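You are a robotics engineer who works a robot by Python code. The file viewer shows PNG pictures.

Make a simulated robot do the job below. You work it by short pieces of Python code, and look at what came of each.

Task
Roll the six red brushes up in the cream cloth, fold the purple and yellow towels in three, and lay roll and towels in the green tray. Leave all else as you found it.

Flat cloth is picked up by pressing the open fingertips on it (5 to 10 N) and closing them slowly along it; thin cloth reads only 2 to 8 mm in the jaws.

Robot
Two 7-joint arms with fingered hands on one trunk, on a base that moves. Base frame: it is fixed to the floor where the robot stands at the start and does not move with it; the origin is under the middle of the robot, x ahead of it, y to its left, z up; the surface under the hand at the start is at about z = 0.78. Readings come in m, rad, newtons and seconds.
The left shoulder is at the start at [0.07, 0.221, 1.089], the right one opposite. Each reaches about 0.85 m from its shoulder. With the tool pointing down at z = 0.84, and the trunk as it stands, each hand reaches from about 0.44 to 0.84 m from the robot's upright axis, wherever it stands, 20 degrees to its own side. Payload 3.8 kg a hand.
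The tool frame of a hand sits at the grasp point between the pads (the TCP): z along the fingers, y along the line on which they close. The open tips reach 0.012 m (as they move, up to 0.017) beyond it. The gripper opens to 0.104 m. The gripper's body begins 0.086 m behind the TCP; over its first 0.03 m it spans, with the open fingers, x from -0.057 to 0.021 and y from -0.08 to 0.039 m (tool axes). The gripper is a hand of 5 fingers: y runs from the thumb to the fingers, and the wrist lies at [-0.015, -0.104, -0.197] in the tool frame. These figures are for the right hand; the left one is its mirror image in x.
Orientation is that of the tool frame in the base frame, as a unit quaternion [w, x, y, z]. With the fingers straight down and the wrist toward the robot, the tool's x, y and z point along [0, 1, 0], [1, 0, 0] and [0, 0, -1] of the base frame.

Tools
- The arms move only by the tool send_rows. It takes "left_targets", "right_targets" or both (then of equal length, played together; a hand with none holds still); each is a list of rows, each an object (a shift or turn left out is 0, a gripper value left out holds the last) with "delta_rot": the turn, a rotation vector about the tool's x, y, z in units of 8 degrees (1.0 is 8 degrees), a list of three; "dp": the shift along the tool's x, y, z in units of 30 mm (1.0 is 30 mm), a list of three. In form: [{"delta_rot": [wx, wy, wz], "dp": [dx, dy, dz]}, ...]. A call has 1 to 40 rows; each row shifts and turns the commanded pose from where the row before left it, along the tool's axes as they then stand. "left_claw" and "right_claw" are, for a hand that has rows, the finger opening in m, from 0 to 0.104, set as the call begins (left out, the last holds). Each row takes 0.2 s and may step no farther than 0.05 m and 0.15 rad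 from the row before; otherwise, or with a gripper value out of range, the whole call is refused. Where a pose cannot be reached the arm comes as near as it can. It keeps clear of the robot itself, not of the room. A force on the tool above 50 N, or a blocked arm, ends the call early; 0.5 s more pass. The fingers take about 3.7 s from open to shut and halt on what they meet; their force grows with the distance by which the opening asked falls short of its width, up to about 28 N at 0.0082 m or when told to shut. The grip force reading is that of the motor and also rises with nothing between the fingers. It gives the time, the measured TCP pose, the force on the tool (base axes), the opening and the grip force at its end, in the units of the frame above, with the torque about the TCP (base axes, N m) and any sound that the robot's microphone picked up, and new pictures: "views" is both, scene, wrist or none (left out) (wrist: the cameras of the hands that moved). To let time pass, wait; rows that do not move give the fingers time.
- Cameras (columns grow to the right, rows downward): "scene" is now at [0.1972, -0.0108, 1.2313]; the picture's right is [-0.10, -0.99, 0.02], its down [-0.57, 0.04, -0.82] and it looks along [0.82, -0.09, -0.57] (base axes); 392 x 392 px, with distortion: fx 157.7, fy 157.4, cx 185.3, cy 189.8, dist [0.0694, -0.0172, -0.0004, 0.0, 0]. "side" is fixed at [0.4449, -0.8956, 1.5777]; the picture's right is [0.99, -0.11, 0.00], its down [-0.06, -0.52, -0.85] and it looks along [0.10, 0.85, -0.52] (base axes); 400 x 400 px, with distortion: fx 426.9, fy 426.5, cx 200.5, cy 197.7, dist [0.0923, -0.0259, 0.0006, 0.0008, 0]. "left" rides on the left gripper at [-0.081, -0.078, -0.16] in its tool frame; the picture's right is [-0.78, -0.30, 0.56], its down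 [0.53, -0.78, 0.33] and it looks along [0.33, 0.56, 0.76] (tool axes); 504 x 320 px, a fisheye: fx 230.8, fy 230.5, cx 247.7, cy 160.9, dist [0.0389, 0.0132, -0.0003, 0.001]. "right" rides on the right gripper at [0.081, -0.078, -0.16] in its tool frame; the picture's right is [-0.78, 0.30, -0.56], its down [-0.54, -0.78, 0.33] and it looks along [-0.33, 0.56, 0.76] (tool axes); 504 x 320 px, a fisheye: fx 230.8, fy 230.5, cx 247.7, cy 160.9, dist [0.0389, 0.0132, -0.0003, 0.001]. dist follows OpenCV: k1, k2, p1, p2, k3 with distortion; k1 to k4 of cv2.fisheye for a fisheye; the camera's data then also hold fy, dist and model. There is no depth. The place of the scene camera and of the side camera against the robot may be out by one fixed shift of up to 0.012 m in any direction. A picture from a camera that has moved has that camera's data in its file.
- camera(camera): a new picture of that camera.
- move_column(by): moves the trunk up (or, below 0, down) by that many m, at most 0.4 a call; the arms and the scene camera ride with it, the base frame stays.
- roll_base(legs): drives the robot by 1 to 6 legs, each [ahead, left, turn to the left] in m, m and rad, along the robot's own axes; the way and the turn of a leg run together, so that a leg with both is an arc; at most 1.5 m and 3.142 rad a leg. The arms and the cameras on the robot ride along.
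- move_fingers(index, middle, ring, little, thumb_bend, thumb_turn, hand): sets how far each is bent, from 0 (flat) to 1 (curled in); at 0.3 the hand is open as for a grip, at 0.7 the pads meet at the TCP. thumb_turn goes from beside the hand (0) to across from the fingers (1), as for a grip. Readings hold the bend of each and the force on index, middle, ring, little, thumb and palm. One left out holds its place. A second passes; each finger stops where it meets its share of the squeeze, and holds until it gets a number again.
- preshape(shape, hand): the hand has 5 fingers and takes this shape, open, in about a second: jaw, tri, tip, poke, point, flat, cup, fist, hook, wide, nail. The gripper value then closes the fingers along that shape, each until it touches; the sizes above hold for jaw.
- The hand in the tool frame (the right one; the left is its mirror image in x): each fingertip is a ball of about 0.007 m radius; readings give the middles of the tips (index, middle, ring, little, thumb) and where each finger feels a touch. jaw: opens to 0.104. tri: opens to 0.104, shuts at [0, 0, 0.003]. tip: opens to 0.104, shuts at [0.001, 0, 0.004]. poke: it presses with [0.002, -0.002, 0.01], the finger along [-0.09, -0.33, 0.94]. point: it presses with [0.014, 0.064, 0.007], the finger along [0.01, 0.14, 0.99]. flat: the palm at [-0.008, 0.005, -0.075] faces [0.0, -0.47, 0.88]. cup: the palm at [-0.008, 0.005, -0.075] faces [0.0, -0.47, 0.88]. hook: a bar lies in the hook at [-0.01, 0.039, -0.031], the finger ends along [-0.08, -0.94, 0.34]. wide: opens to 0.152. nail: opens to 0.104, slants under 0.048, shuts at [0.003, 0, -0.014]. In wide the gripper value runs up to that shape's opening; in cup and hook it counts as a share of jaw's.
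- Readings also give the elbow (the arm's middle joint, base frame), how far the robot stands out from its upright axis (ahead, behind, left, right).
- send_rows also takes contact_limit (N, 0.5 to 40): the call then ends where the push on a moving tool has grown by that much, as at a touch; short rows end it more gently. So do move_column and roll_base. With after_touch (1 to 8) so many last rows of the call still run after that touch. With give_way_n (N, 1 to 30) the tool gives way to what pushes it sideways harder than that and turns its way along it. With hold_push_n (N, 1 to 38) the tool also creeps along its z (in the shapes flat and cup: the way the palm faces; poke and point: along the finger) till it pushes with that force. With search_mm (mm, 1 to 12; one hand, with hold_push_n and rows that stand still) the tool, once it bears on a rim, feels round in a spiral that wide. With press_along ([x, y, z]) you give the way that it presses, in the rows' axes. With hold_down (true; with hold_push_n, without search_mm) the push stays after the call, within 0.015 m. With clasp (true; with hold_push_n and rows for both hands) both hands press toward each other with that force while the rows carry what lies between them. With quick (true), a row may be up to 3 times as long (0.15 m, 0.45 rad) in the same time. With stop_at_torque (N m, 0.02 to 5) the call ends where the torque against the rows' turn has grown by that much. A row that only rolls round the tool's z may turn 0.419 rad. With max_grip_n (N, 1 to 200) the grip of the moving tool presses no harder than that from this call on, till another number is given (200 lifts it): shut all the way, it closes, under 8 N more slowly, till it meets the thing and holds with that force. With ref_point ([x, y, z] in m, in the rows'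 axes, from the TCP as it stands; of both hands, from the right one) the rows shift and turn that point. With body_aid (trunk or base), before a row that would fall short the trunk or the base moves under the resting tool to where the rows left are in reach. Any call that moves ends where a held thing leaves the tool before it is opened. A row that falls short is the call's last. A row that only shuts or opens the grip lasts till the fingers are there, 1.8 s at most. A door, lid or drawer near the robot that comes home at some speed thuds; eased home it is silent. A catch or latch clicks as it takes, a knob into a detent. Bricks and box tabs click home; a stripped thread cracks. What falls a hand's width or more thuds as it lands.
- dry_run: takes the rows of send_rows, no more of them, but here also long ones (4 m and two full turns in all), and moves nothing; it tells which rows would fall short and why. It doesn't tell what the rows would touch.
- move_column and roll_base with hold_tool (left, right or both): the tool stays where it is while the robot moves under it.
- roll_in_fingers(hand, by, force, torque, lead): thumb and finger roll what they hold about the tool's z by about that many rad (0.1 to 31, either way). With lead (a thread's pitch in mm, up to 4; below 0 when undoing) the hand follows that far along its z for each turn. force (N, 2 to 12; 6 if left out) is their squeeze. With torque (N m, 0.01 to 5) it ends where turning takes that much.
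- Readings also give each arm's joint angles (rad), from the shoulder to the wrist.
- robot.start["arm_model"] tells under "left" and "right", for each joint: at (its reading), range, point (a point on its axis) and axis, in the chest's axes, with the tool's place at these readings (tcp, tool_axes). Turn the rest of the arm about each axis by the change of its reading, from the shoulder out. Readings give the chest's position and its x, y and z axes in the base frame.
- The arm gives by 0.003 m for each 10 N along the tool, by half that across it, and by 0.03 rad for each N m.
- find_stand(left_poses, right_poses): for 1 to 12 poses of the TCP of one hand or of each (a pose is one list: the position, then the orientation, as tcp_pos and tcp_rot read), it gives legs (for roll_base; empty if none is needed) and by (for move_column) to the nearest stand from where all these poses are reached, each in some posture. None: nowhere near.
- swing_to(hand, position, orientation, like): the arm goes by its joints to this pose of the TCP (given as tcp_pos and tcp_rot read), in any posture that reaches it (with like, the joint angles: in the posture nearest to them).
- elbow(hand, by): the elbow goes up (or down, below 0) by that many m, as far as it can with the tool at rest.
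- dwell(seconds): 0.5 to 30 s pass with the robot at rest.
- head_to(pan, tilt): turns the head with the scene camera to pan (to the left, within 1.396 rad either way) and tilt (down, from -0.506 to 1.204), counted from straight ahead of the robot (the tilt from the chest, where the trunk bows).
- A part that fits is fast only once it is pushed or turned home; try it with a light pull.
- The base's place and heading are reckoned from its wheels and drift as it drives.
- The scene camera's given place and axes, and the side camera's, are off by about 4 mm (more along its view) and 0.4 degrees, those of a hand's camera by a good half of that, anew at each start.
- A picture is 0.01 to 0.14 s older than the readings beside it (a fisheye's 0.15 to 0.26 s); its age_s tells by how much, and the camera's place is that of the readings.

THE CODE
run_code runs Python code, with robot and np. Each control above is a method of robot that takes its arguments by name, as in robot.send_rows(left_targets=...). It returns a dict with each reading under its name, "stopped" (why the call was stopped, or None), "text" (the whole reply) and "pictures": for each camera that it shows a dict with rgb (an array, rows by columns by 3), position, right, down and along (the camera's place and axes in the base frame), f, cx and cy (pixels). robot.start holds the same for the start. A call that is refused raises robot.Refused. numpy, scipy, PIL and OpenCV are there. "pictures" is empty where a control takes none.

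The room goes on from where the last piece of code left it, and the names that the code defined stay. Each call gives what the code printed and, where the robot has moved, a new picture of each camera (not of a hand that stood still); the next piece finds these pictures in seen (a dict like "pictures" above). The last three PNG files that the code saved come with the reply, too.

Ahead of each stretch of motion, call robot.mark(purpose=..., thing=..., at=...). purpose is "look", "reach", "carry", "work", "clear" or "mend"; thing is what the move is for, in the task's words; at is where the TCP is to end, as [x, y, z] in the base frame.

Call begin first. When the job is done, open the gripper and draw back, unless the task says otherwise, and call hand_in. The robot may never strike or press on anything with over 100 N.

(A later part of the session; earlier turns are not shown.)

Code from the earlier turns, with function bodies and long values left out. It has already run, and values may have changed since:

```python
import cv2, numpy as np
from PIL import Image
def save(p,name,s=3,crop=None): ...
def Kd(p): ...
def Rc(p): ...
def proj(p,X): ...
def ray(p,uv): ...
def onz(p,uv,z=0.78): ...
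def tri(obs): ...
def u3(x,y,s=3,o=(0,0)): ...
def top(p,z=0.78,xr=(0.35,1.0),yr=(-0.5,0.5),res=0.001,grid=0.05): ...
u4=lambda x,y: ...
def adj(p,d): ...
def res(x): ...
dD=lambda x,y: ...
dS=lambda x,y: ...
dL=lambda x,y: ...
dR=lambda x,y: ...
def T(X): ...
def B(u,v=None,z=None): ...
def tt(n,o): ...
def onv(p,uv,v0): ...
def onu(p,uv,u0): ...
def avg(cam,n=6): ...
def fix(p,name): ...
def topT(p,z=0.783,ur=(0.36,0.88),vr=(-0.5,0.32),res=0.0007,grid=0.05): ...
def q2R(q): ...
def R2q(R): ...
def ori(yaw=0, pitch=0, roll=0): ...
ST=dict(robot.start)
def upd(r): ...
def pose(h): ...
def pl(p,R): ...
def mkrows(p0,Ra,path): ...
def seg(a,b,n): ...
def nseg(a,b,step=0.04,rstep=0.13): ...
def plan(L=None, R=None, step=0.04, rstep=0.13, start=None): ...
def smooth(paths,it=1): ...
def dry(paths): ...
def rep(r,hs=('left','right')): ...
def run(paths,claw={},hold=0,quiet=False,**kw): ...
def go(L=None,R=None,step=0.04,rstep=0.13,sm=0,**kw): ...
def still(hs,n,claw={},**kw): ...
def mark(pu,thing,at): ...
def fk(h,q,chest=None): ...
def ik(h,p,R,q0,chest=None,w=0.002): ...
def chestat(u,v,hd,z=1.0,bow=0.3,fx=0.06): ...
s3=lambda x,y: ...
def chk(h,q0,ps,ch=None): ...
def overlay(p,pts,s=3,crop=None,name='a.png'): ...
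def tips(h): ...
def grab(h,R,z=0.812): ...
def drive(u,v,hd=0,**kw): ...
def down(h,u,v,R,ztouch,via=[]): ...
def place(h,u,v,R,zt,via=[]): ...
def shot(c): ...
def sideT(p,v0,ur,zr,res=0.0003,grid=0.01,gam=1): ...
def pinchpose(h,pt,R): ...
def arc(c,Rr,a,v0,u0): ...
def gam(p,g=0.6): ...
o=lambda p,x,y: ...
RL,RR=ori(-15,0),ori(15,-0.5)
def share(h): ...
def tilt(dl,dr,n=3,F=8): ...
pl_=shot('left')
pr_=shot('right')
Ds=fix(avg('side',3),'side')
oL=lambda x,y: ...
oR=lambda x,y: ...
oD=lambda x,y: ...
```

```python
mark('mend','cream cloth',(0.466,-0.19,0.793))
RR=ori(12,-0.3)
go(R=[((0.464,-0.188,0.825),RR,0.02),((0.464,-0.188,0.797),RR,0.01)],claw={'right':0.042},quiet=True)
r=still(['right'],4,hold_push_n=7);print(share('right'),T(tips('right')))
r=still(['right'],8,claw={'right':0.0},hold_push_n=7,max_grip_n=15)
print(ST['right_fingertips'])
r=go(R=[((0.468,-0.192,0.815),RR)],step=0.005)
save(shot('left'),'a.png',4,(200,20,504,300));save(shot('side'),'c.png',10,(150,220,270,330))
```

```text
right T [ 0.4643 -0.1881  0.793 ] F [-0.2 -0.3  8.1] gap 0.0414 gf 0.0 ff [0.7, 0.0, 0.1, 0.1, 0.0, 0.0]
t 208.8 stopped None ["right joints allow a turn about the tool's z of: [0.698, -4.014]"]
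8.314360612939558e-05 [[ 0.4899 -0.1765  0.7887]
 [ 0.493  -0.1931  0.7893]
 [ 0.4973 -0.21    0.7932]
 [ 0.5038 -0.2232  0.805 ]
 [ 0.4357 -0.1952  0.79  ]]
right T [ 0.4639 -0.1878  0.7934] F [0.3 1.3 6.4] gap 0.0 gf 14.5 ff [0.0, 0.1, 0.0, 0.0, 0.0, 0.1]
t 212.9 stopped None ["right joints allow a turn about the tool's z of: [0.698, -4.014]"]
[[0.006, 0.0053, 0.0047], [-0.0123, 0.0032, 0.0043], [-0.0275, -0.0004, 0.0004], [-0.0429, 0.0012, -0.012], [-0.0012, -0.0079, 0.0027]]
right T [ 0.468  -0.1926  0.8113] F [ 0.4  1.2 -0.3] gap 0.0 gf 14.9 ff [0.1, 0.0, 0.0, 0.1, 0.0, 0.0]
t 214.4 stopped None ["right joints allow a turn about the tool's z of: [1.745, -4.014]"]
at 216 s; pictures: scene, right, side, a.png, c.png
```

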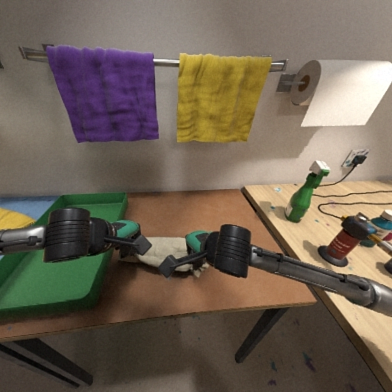

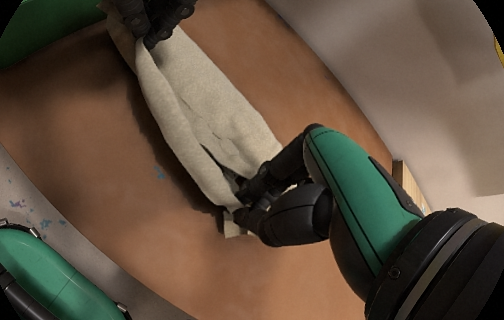

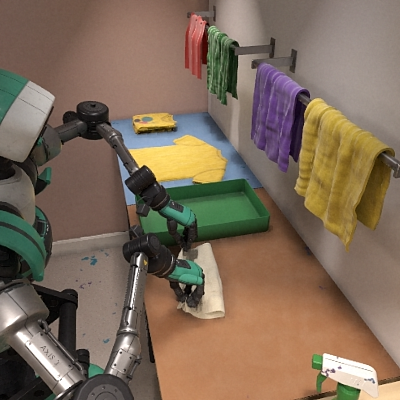

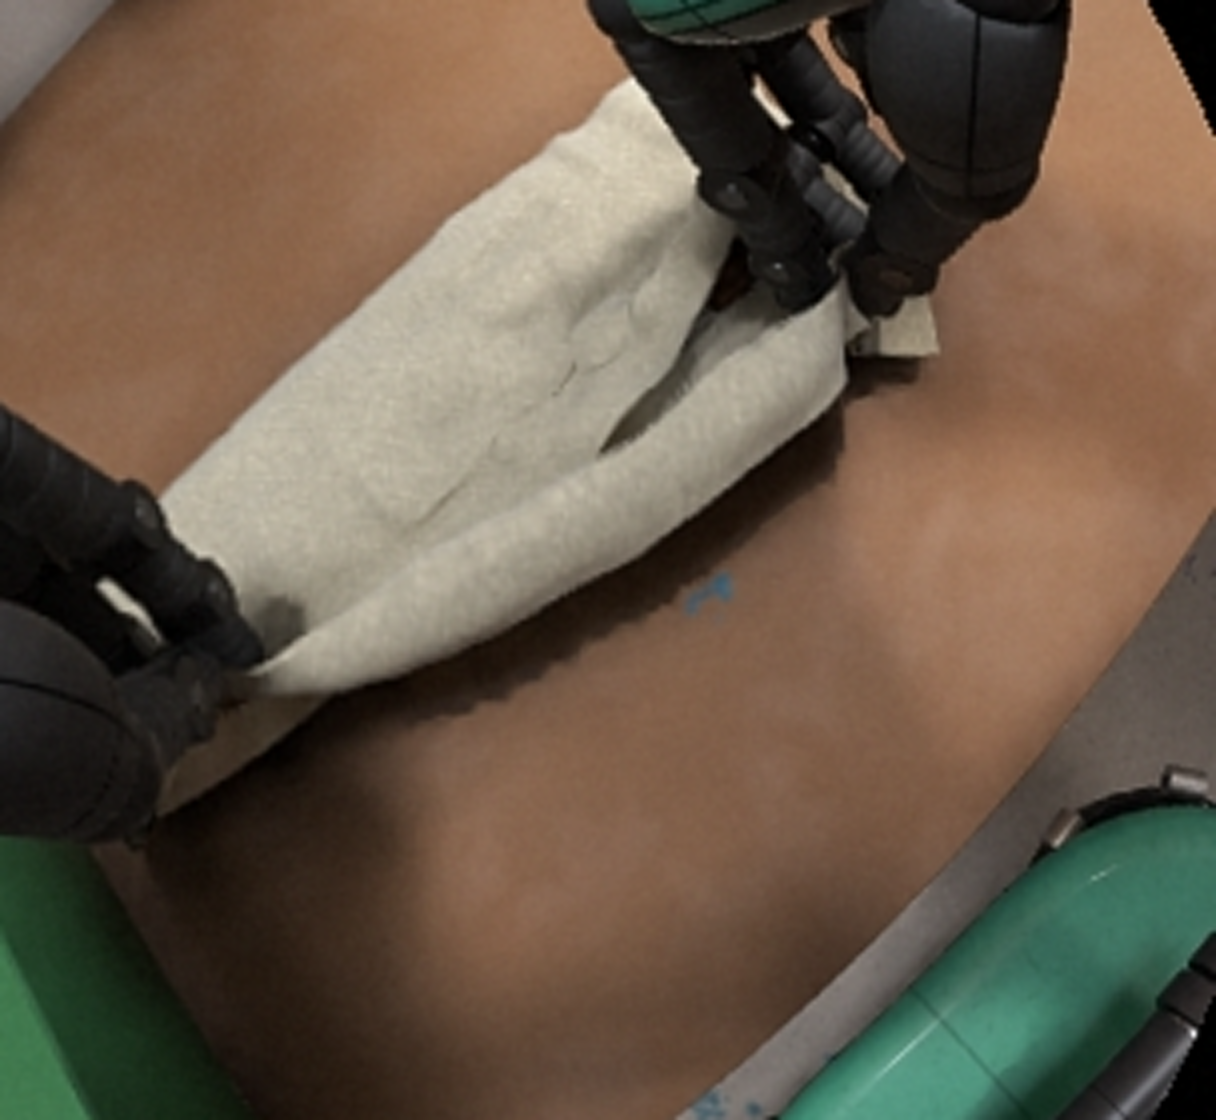

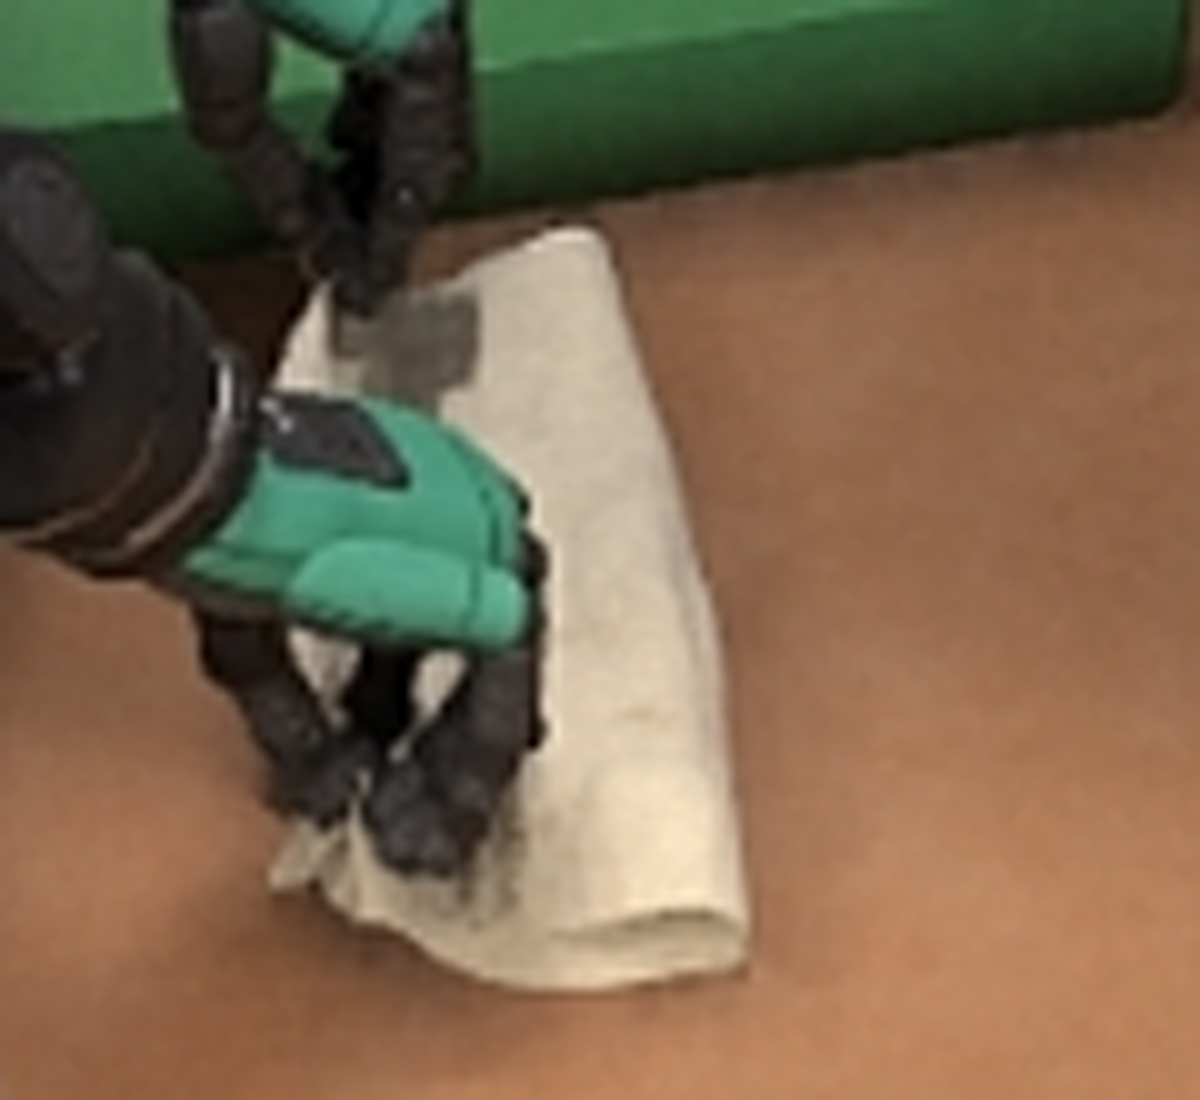

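```python
mark('work','cream cloth',(0.57,-0.026,0.828))
Ls=[((0.500,-0.026,0.843),ori(-15,0)),((0.512,-0.027,0.850),ori(-15,-2)),((0.535,-0.026,0.848),ori(-15,-6)),((0.555,-0.025,0.838),ori(-15,-10))]
Rs=[((0.474,-0.191,0.826),ori(13,0)),((0.490,-0.190,0.835),ori(14,-2)),((0.512,-0.189,0.836),ori(14,-6)),((0.532,-0.188,0.830),ori(14,-10))]
pa=plan(L=Ls,R=Rs,step=0.006);print(dry(pa));r=run(pa)
pl_=shot('left');pr_=shot('right')
save(pl_,'a.png',4,(200,20,504,300));save(pr_,'b.png',4,(20,20,324,300));save(shot('side'),'c.png',10,(150,220,270,330))
```

```text
every row is in reach
left fingertips at the last pose, as now bent (base frame): [[0.563, 0.037, 0.832], [0.561, 0.057, 0.835], [0.558, 0.073, 0.837], [0.565, 0.088, 0.85], [0.561, 0.045, 0.84]]
right fingertips at the last pose, as now bent (base frame): [[0.554, -0.113, 0.823], [0.558, -0.13, 0.825], [0.562, -0.146, 0.829], [0.57, -0.159, 0.841], [0.545, -0.124, 0.828]]
left T [ 0.5555 -0.0249  0.8379] F [-0.1 -0.3 -0.2] gap 0.0 gf 28.1 ff [0.0, 0.0, 0.0, 0.1, 0.0, 0.0]
right T [ 0.5324 -0.1887  0.829 ] F [-0.2  0.2  0. ] gap 0.0 gf 15.0 ff [0.1, 0.0, 0.0, 0.1, 0.0, 0.0]
t 219.8 stopped None ["left joints allow a turn about the tool's z of: [2.618, -2.618]", "right joints allow a turn about the tool's z of: [2.443, -3.316]"]
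at 220 s; pictures: scene, right, left, side, a.png, b.png, c.png
```

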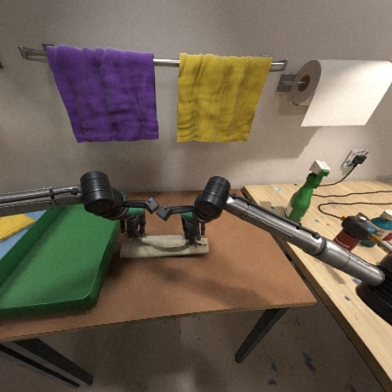

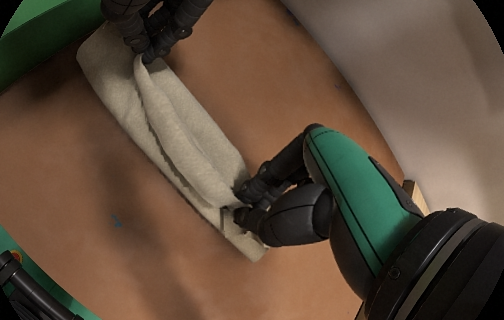

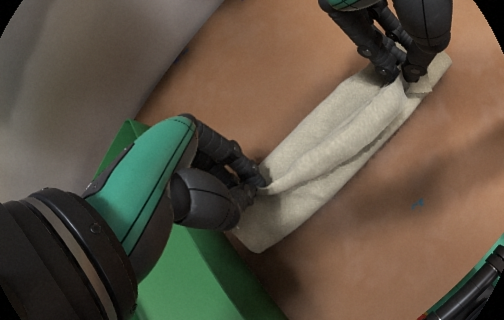

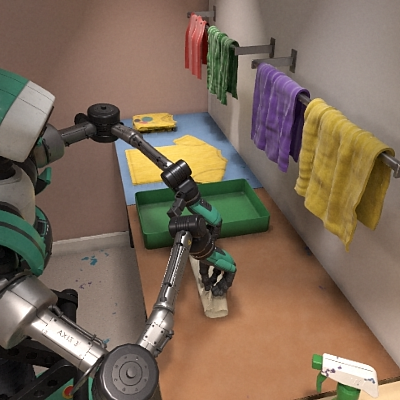

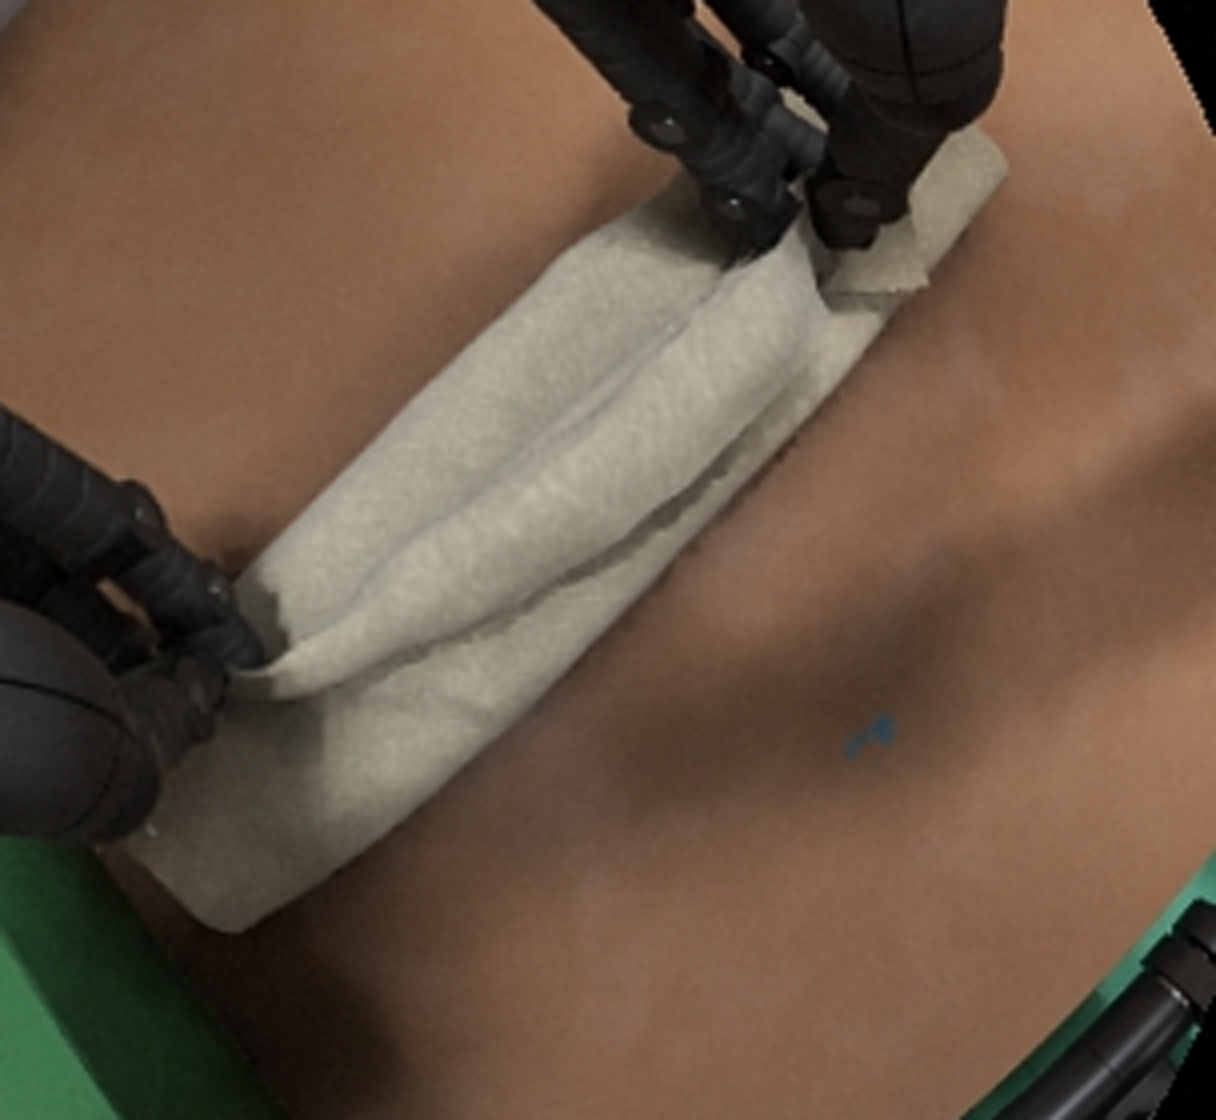

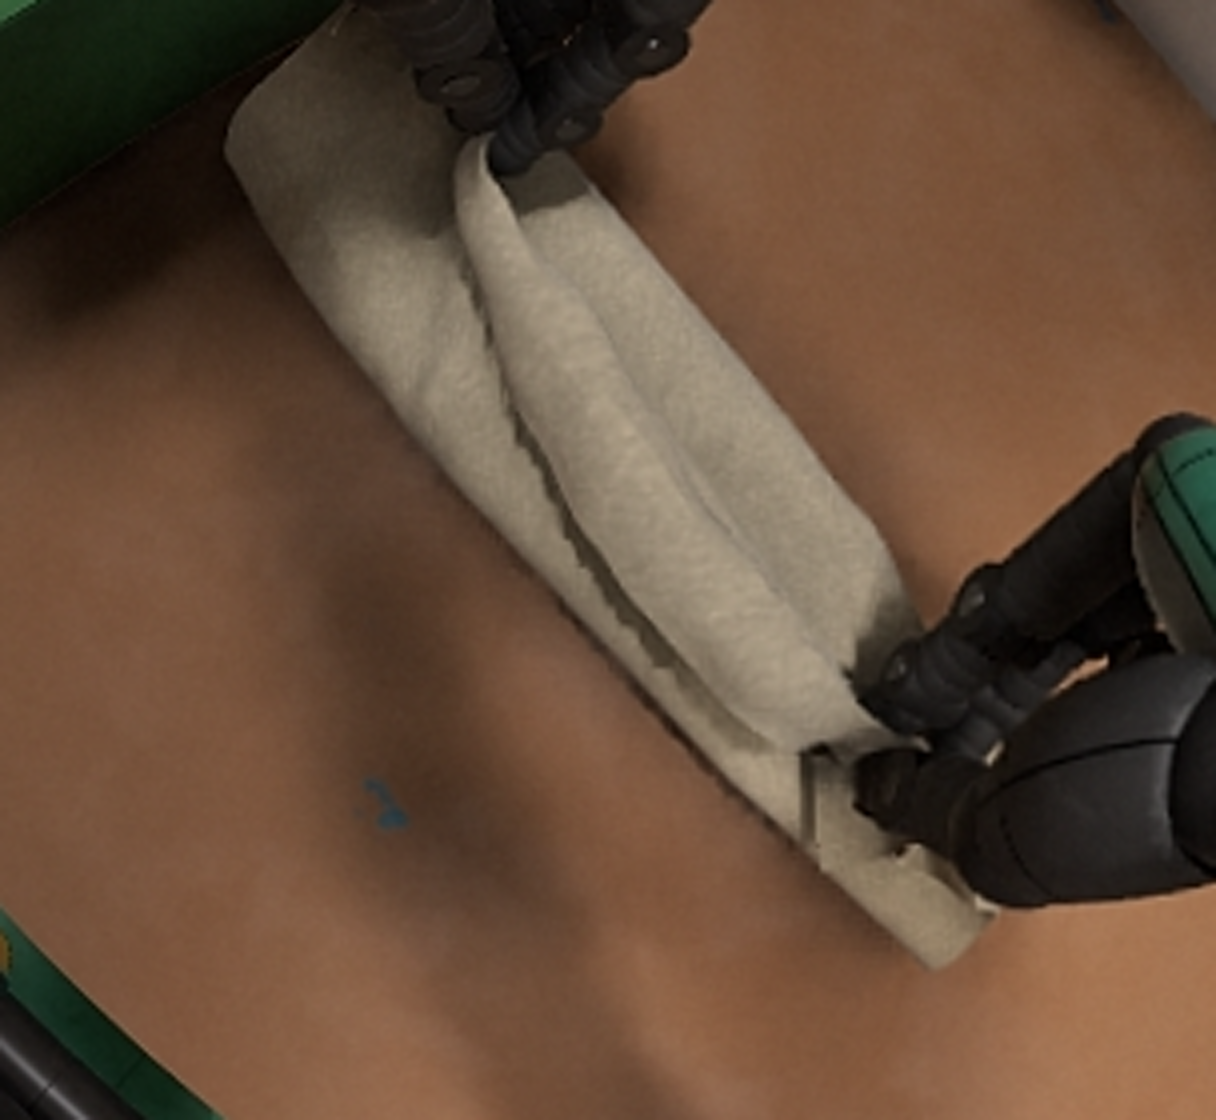

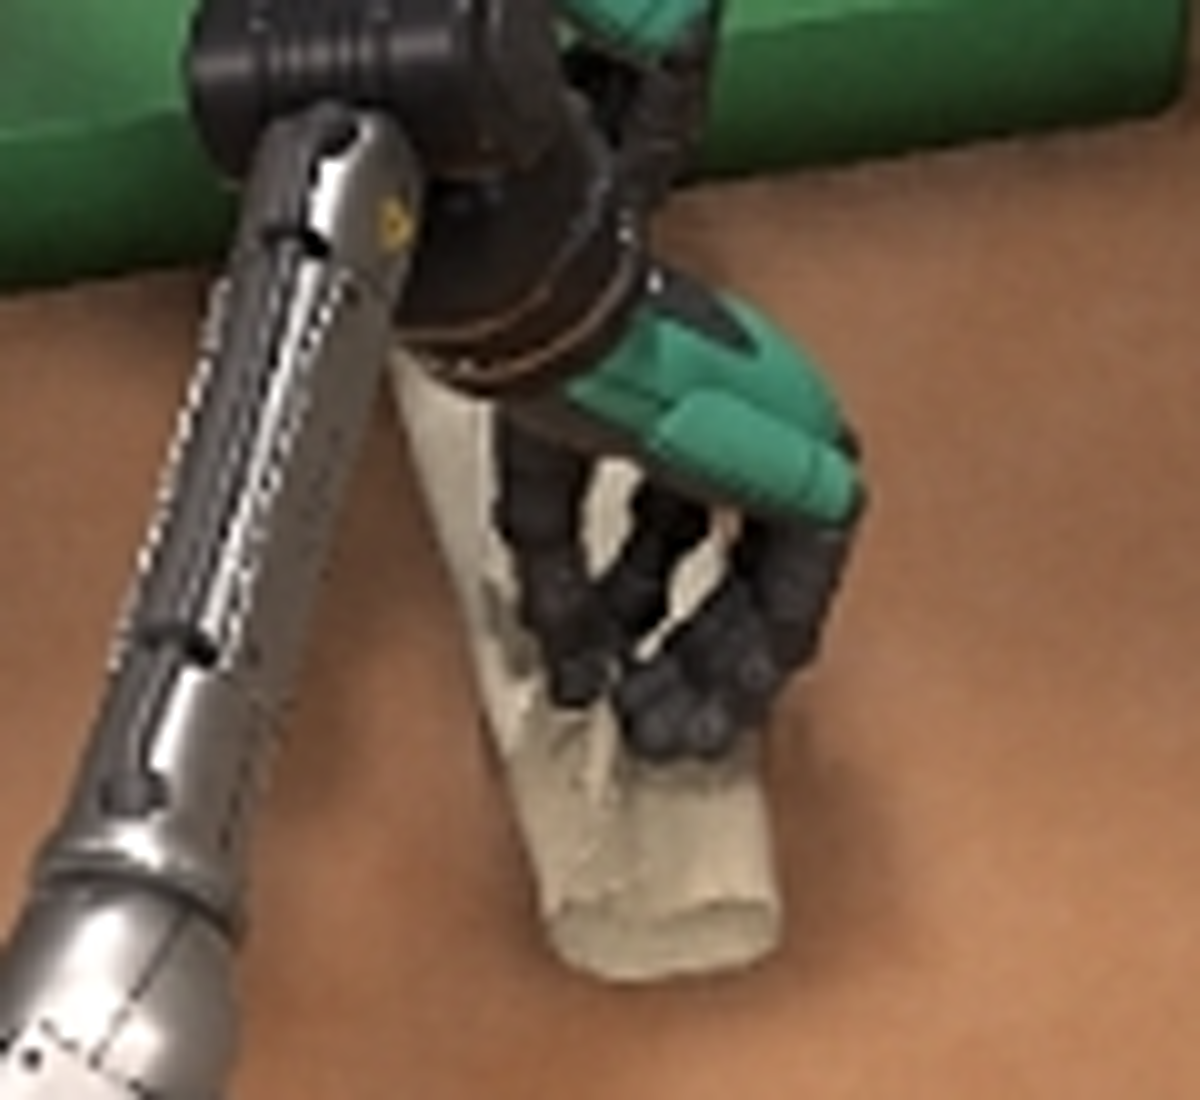

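```python
Image.fromarray(np.vstack([topT(pl_,0.800,(0.46,0.62),(-0.28,0.06),0.0003,0.01),topT(pr_,0.795,(0.46,0.62),(-0.28,0.06),0.0003,0.01)])).save('a.png')
Ds=fix(avg('side',3),'side')
Image.fromarray(sideT(gam(Ds,1.3),-0.243,(0.45,0.62),(0.76,0.87),0.00016,0.01)).save('b.png')
```

```text
at 220 s; pictures: a.png, b.png
```

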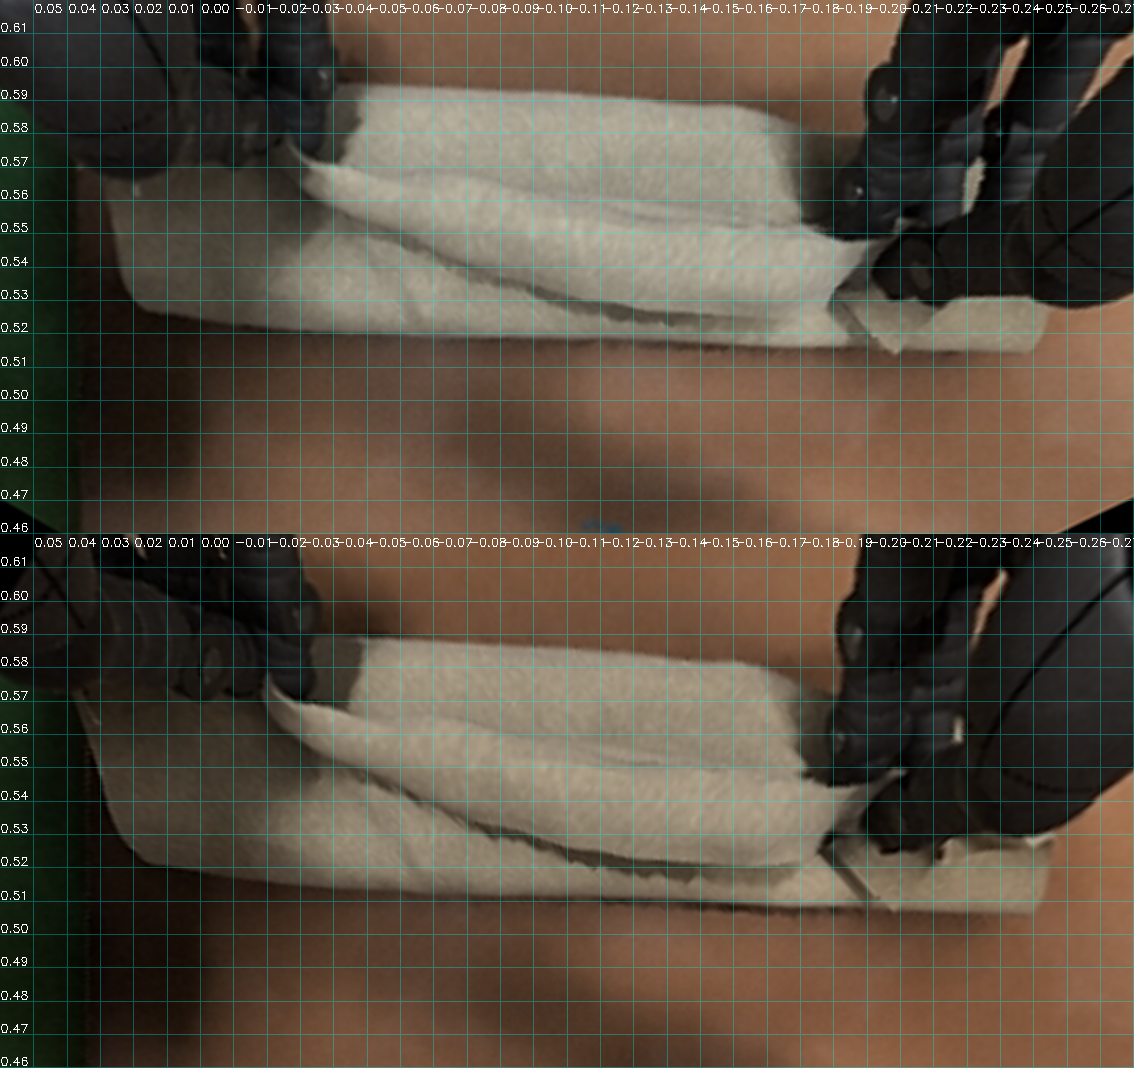

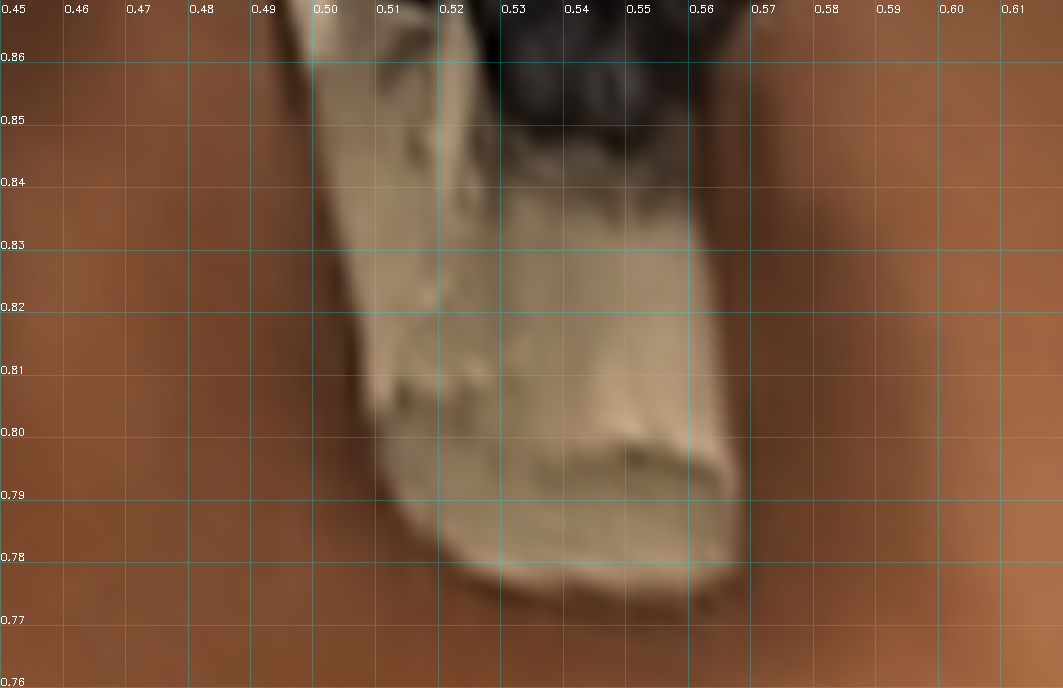

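```python
r=go(L=[((0.553,-0.025,0.861),ori(-15,-10))],R=[((0.540,-0.187,0.852),ori(14,-10))],step=0.005)
def look(ur=(0.46,0.65)):
    global pl_,pr_,Ds
    pl_=shot('left');pr_=shot('right');Ds=fix(avg('side',3),'side')
    Image.fromarray(np.vstack([topT(pl_,0.800,ur,(-0.28,0.06),0.0003,0.01),topT(pr_,0.795,ur,(-0.28,0.06),0.0003,0.01)])).save('a.png')
    Image.fromarray(sideT(gam(Ds,1.3),-0.243,ur,(0.76,0.87),0.00016,0.01)).save('b.png')
look()
```

```text
left T [ 0.5528 -0.0246  0.8619] F [ 0.4 -0.1 -0.1] gap 0.0 gf 27.4 ff [0.0, 0.1, 0.0, 0.0, 0.0, 0.1]
right T [ 0.5394 -0.1862  0.8523] F [-0.4  0.1 -0.4] gap 0.0 gf 15.0 ff [0.0, 0.0, 0.0, 0.1, 0.0, 0.0]
t 221.3 stopped None ["left joints allow a turn about the tool's z of: [2.618, -2.618]", "right joints allow a turn about the tool's z of: [2.618, -3.316]"]
at 222 s; pictures: scene, right, left, side, a.png, b.png
```

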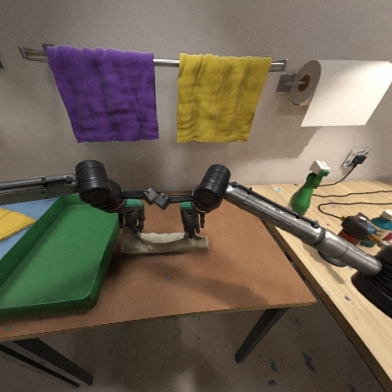

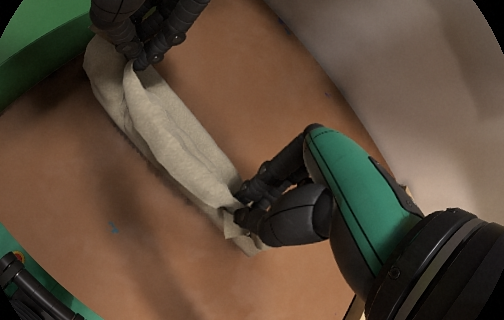

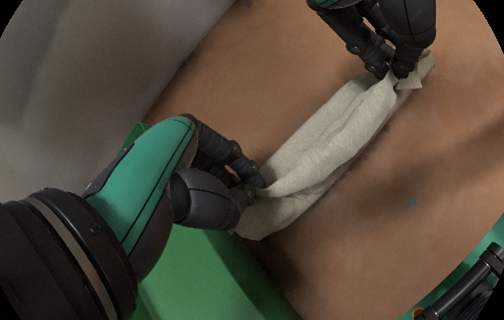

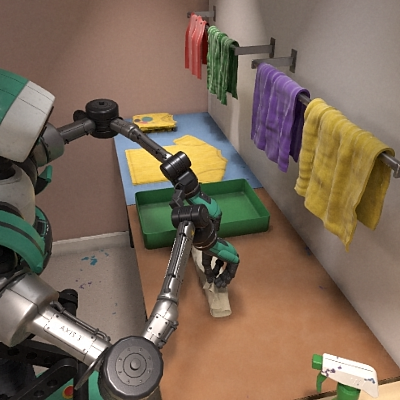

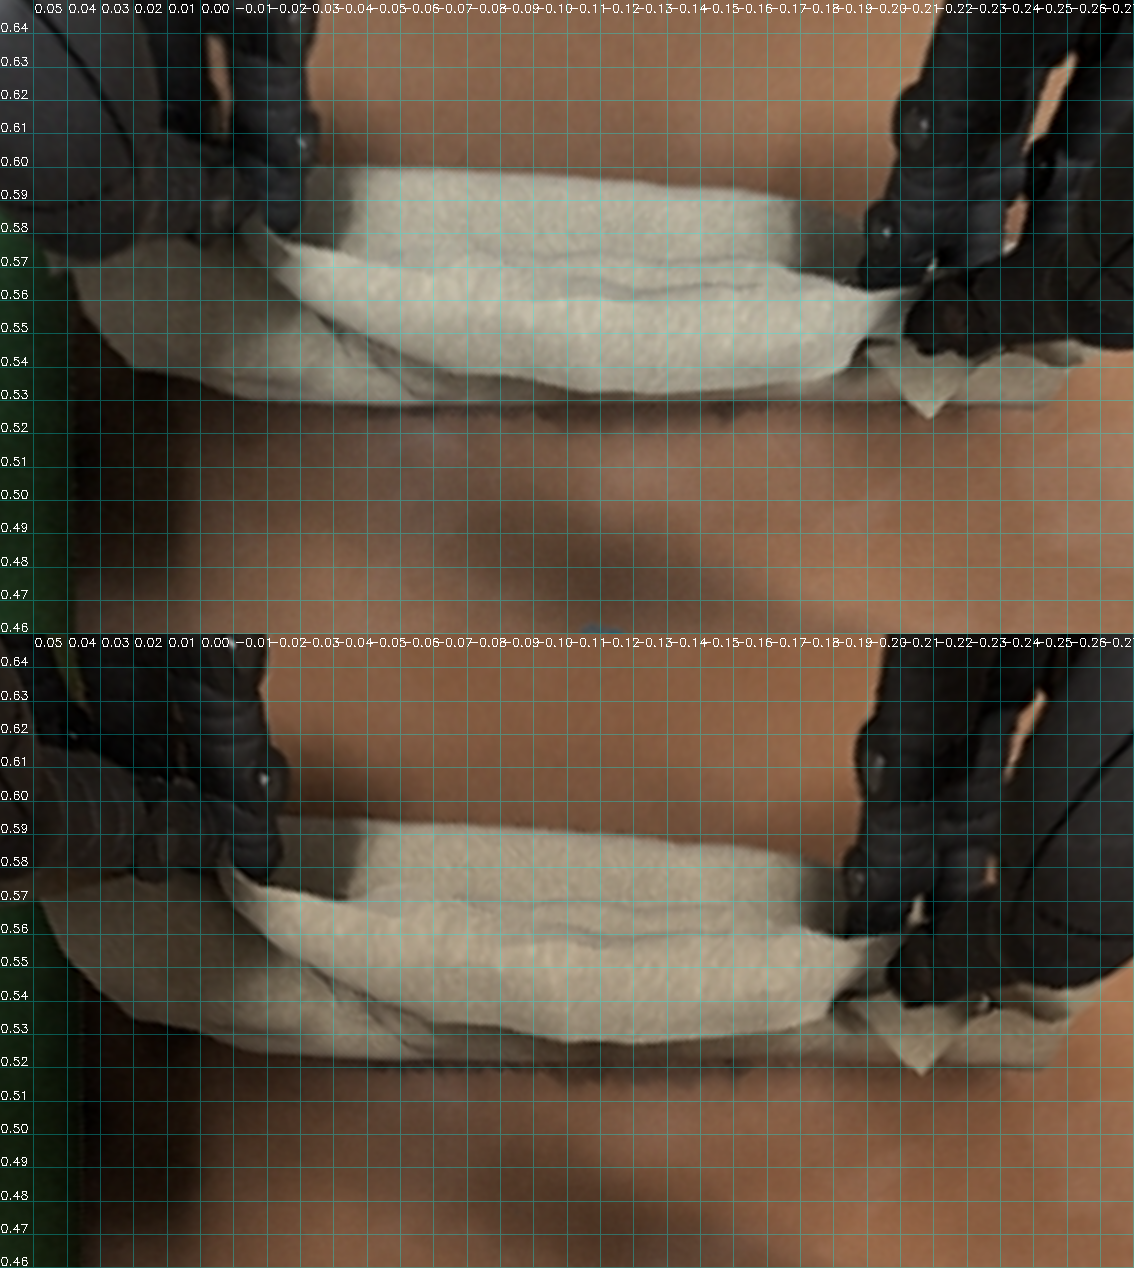

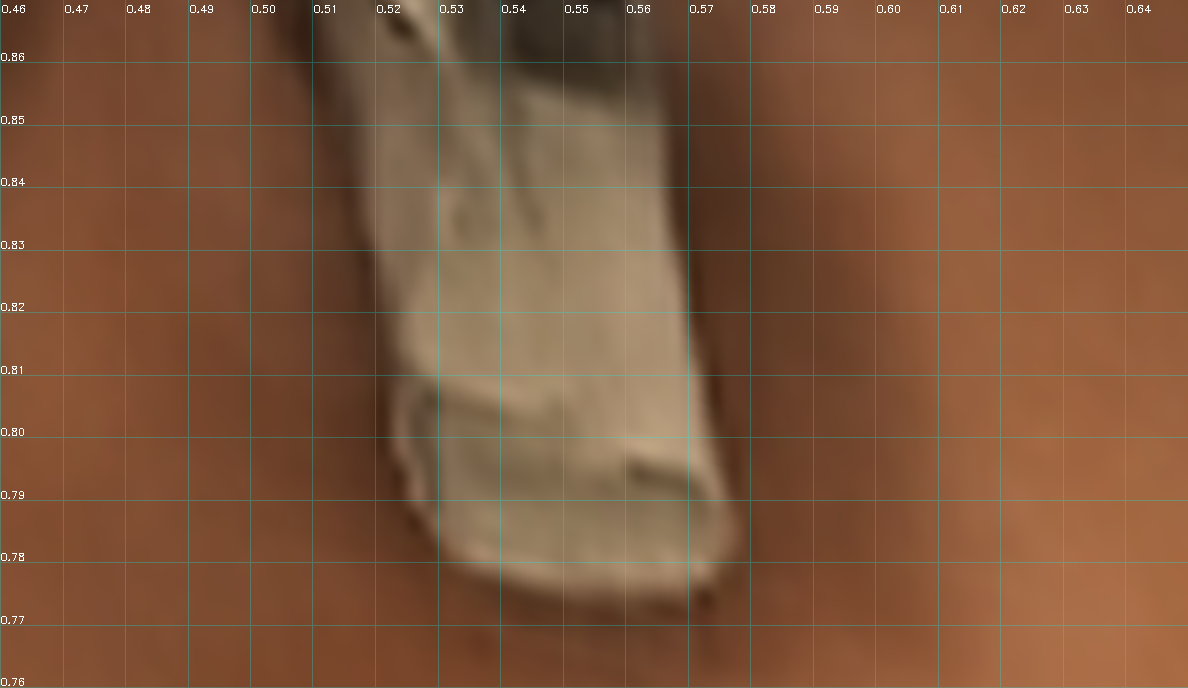

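```python
import inspect
print(pose('left'),pose('right'))
```

```text
(array([0.5515, 0.0458, 0.8619]), Rotation.from_matrix(array([[ 1.28992374e-01,  9.76316308e-01, -1.73687746e-01],
                            [ 9.91645585e-01, -1.27006136e-01,  2.25494132e-02],
                            [-4.40496439e-05, -1.75145389e-01, -9.84542579e-01]]))) (array([ 0.5587, -0.1162,  0.8523]), Rotation.from_matrix(array([[-0.36018179,  0.91797305, -0.16611608],
                            [ 0.93288085,  0.35472   , -0.06250626],
                            [ 0.00154564, -0.17748013, -0.98412317]])))
at 222 s; pictures: none, as the robot has not moved
```

```python
look()
sc=shot('scene')
Image.fromarray(np.hstack([pl_['rgb'],pr_['rgb']])).resize((1512,480),Image.LANCZOS).save('c.png')
```

```text
at 222 s; pictures: a.png, b.png, c.png
```

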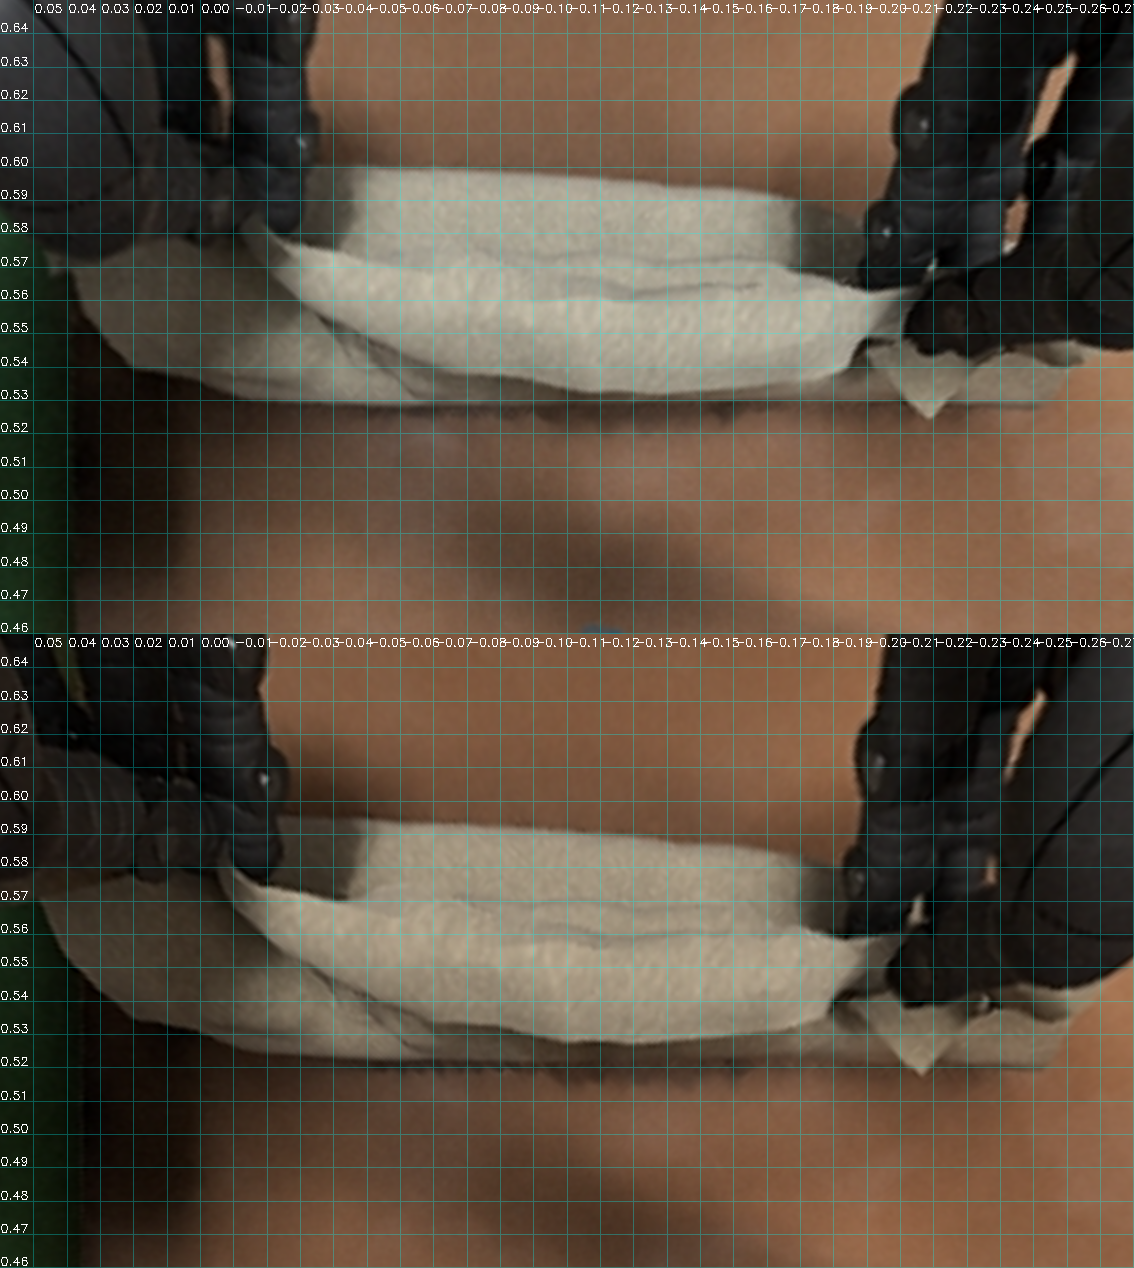

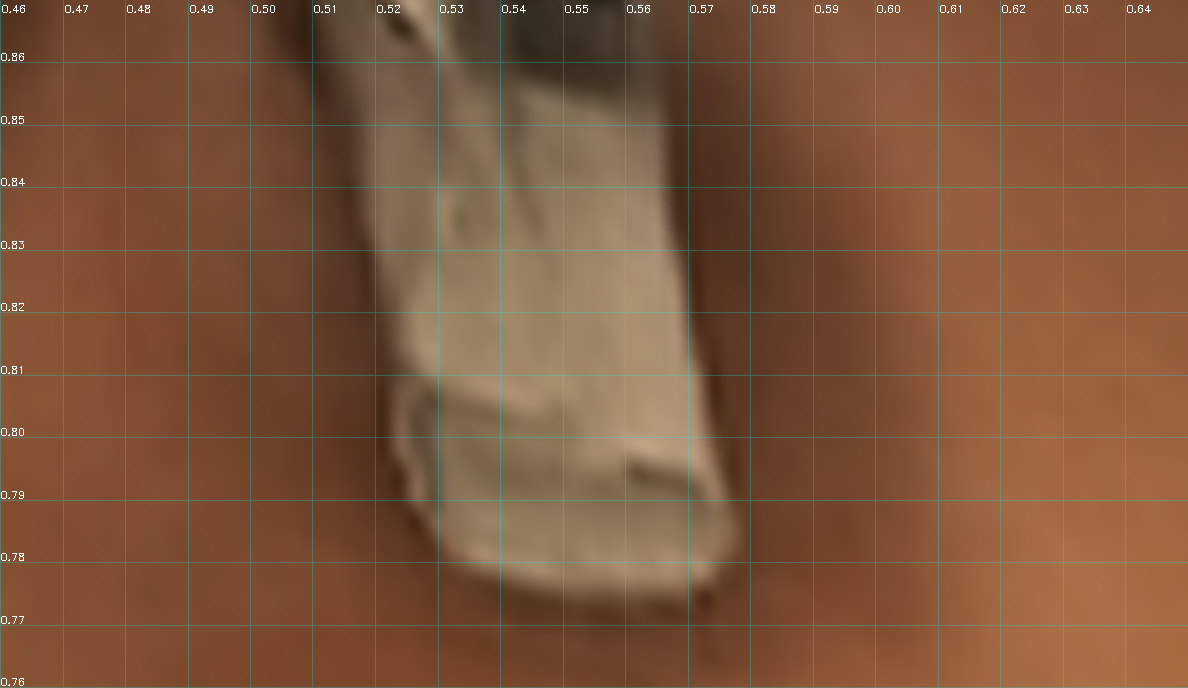

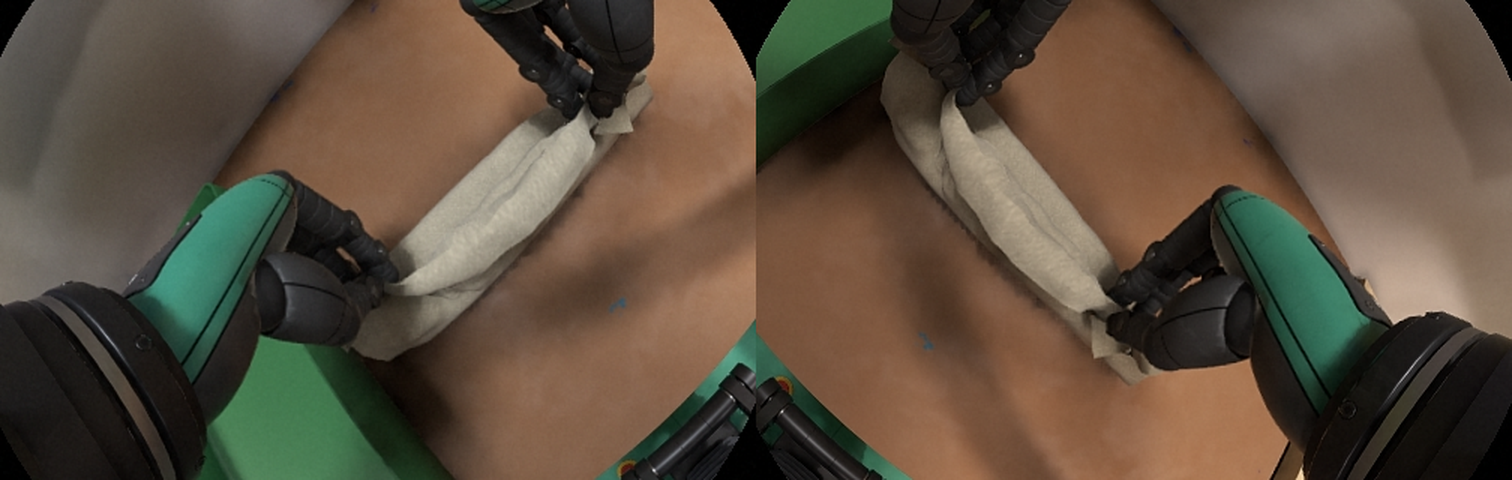

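```python
mark('work','cream cloth',(0.605,-0.025,0.815))
oL=ori(-15,-10);oR=ori(14,-10)
r=go(L=[((0.578,-0.025,0.850),oL),((0.598,-0.025,0.832),oL),((0.608,-0.025,0.815),oL)],R=[((0.564,-0.186,0.842),oR),((0.585,-0.186,0.826),oR),((0.597,-0.186,0.810),oR)],step=0.007,hold=2)
look((0.48,0.67))
Image.fromarray(np.hstack([pl_['rgb'],pr_['rgb']])).resize((1512,480),Image.LANCZOS).save('c.png')
```

```text
left T [ 0.6073 -0.0251  0.8145] F [ 0.3 -0.2  0.1] gap 0.0 gf 27.6 ff [0.0, 0.0, 0.0, 0.0, 0.0, 0.0]
right T [ 0.5971 -0.1864  0.8108] F [-0.4 -0.   0.9] gap 0.0 gf 15.0 ff [0.1, 0.0, 0.1, 0.0, 0.1, 0.0]
t 224.7 stopped None ["left joints allow a turn about the tool's z of: [1.745, -2.094]", "right joints allow a turn about the tool's z of: [2.094, -1.92]"]
at 225 s; pictures: scene, right, left, side, a.png, b.png, c.png
```

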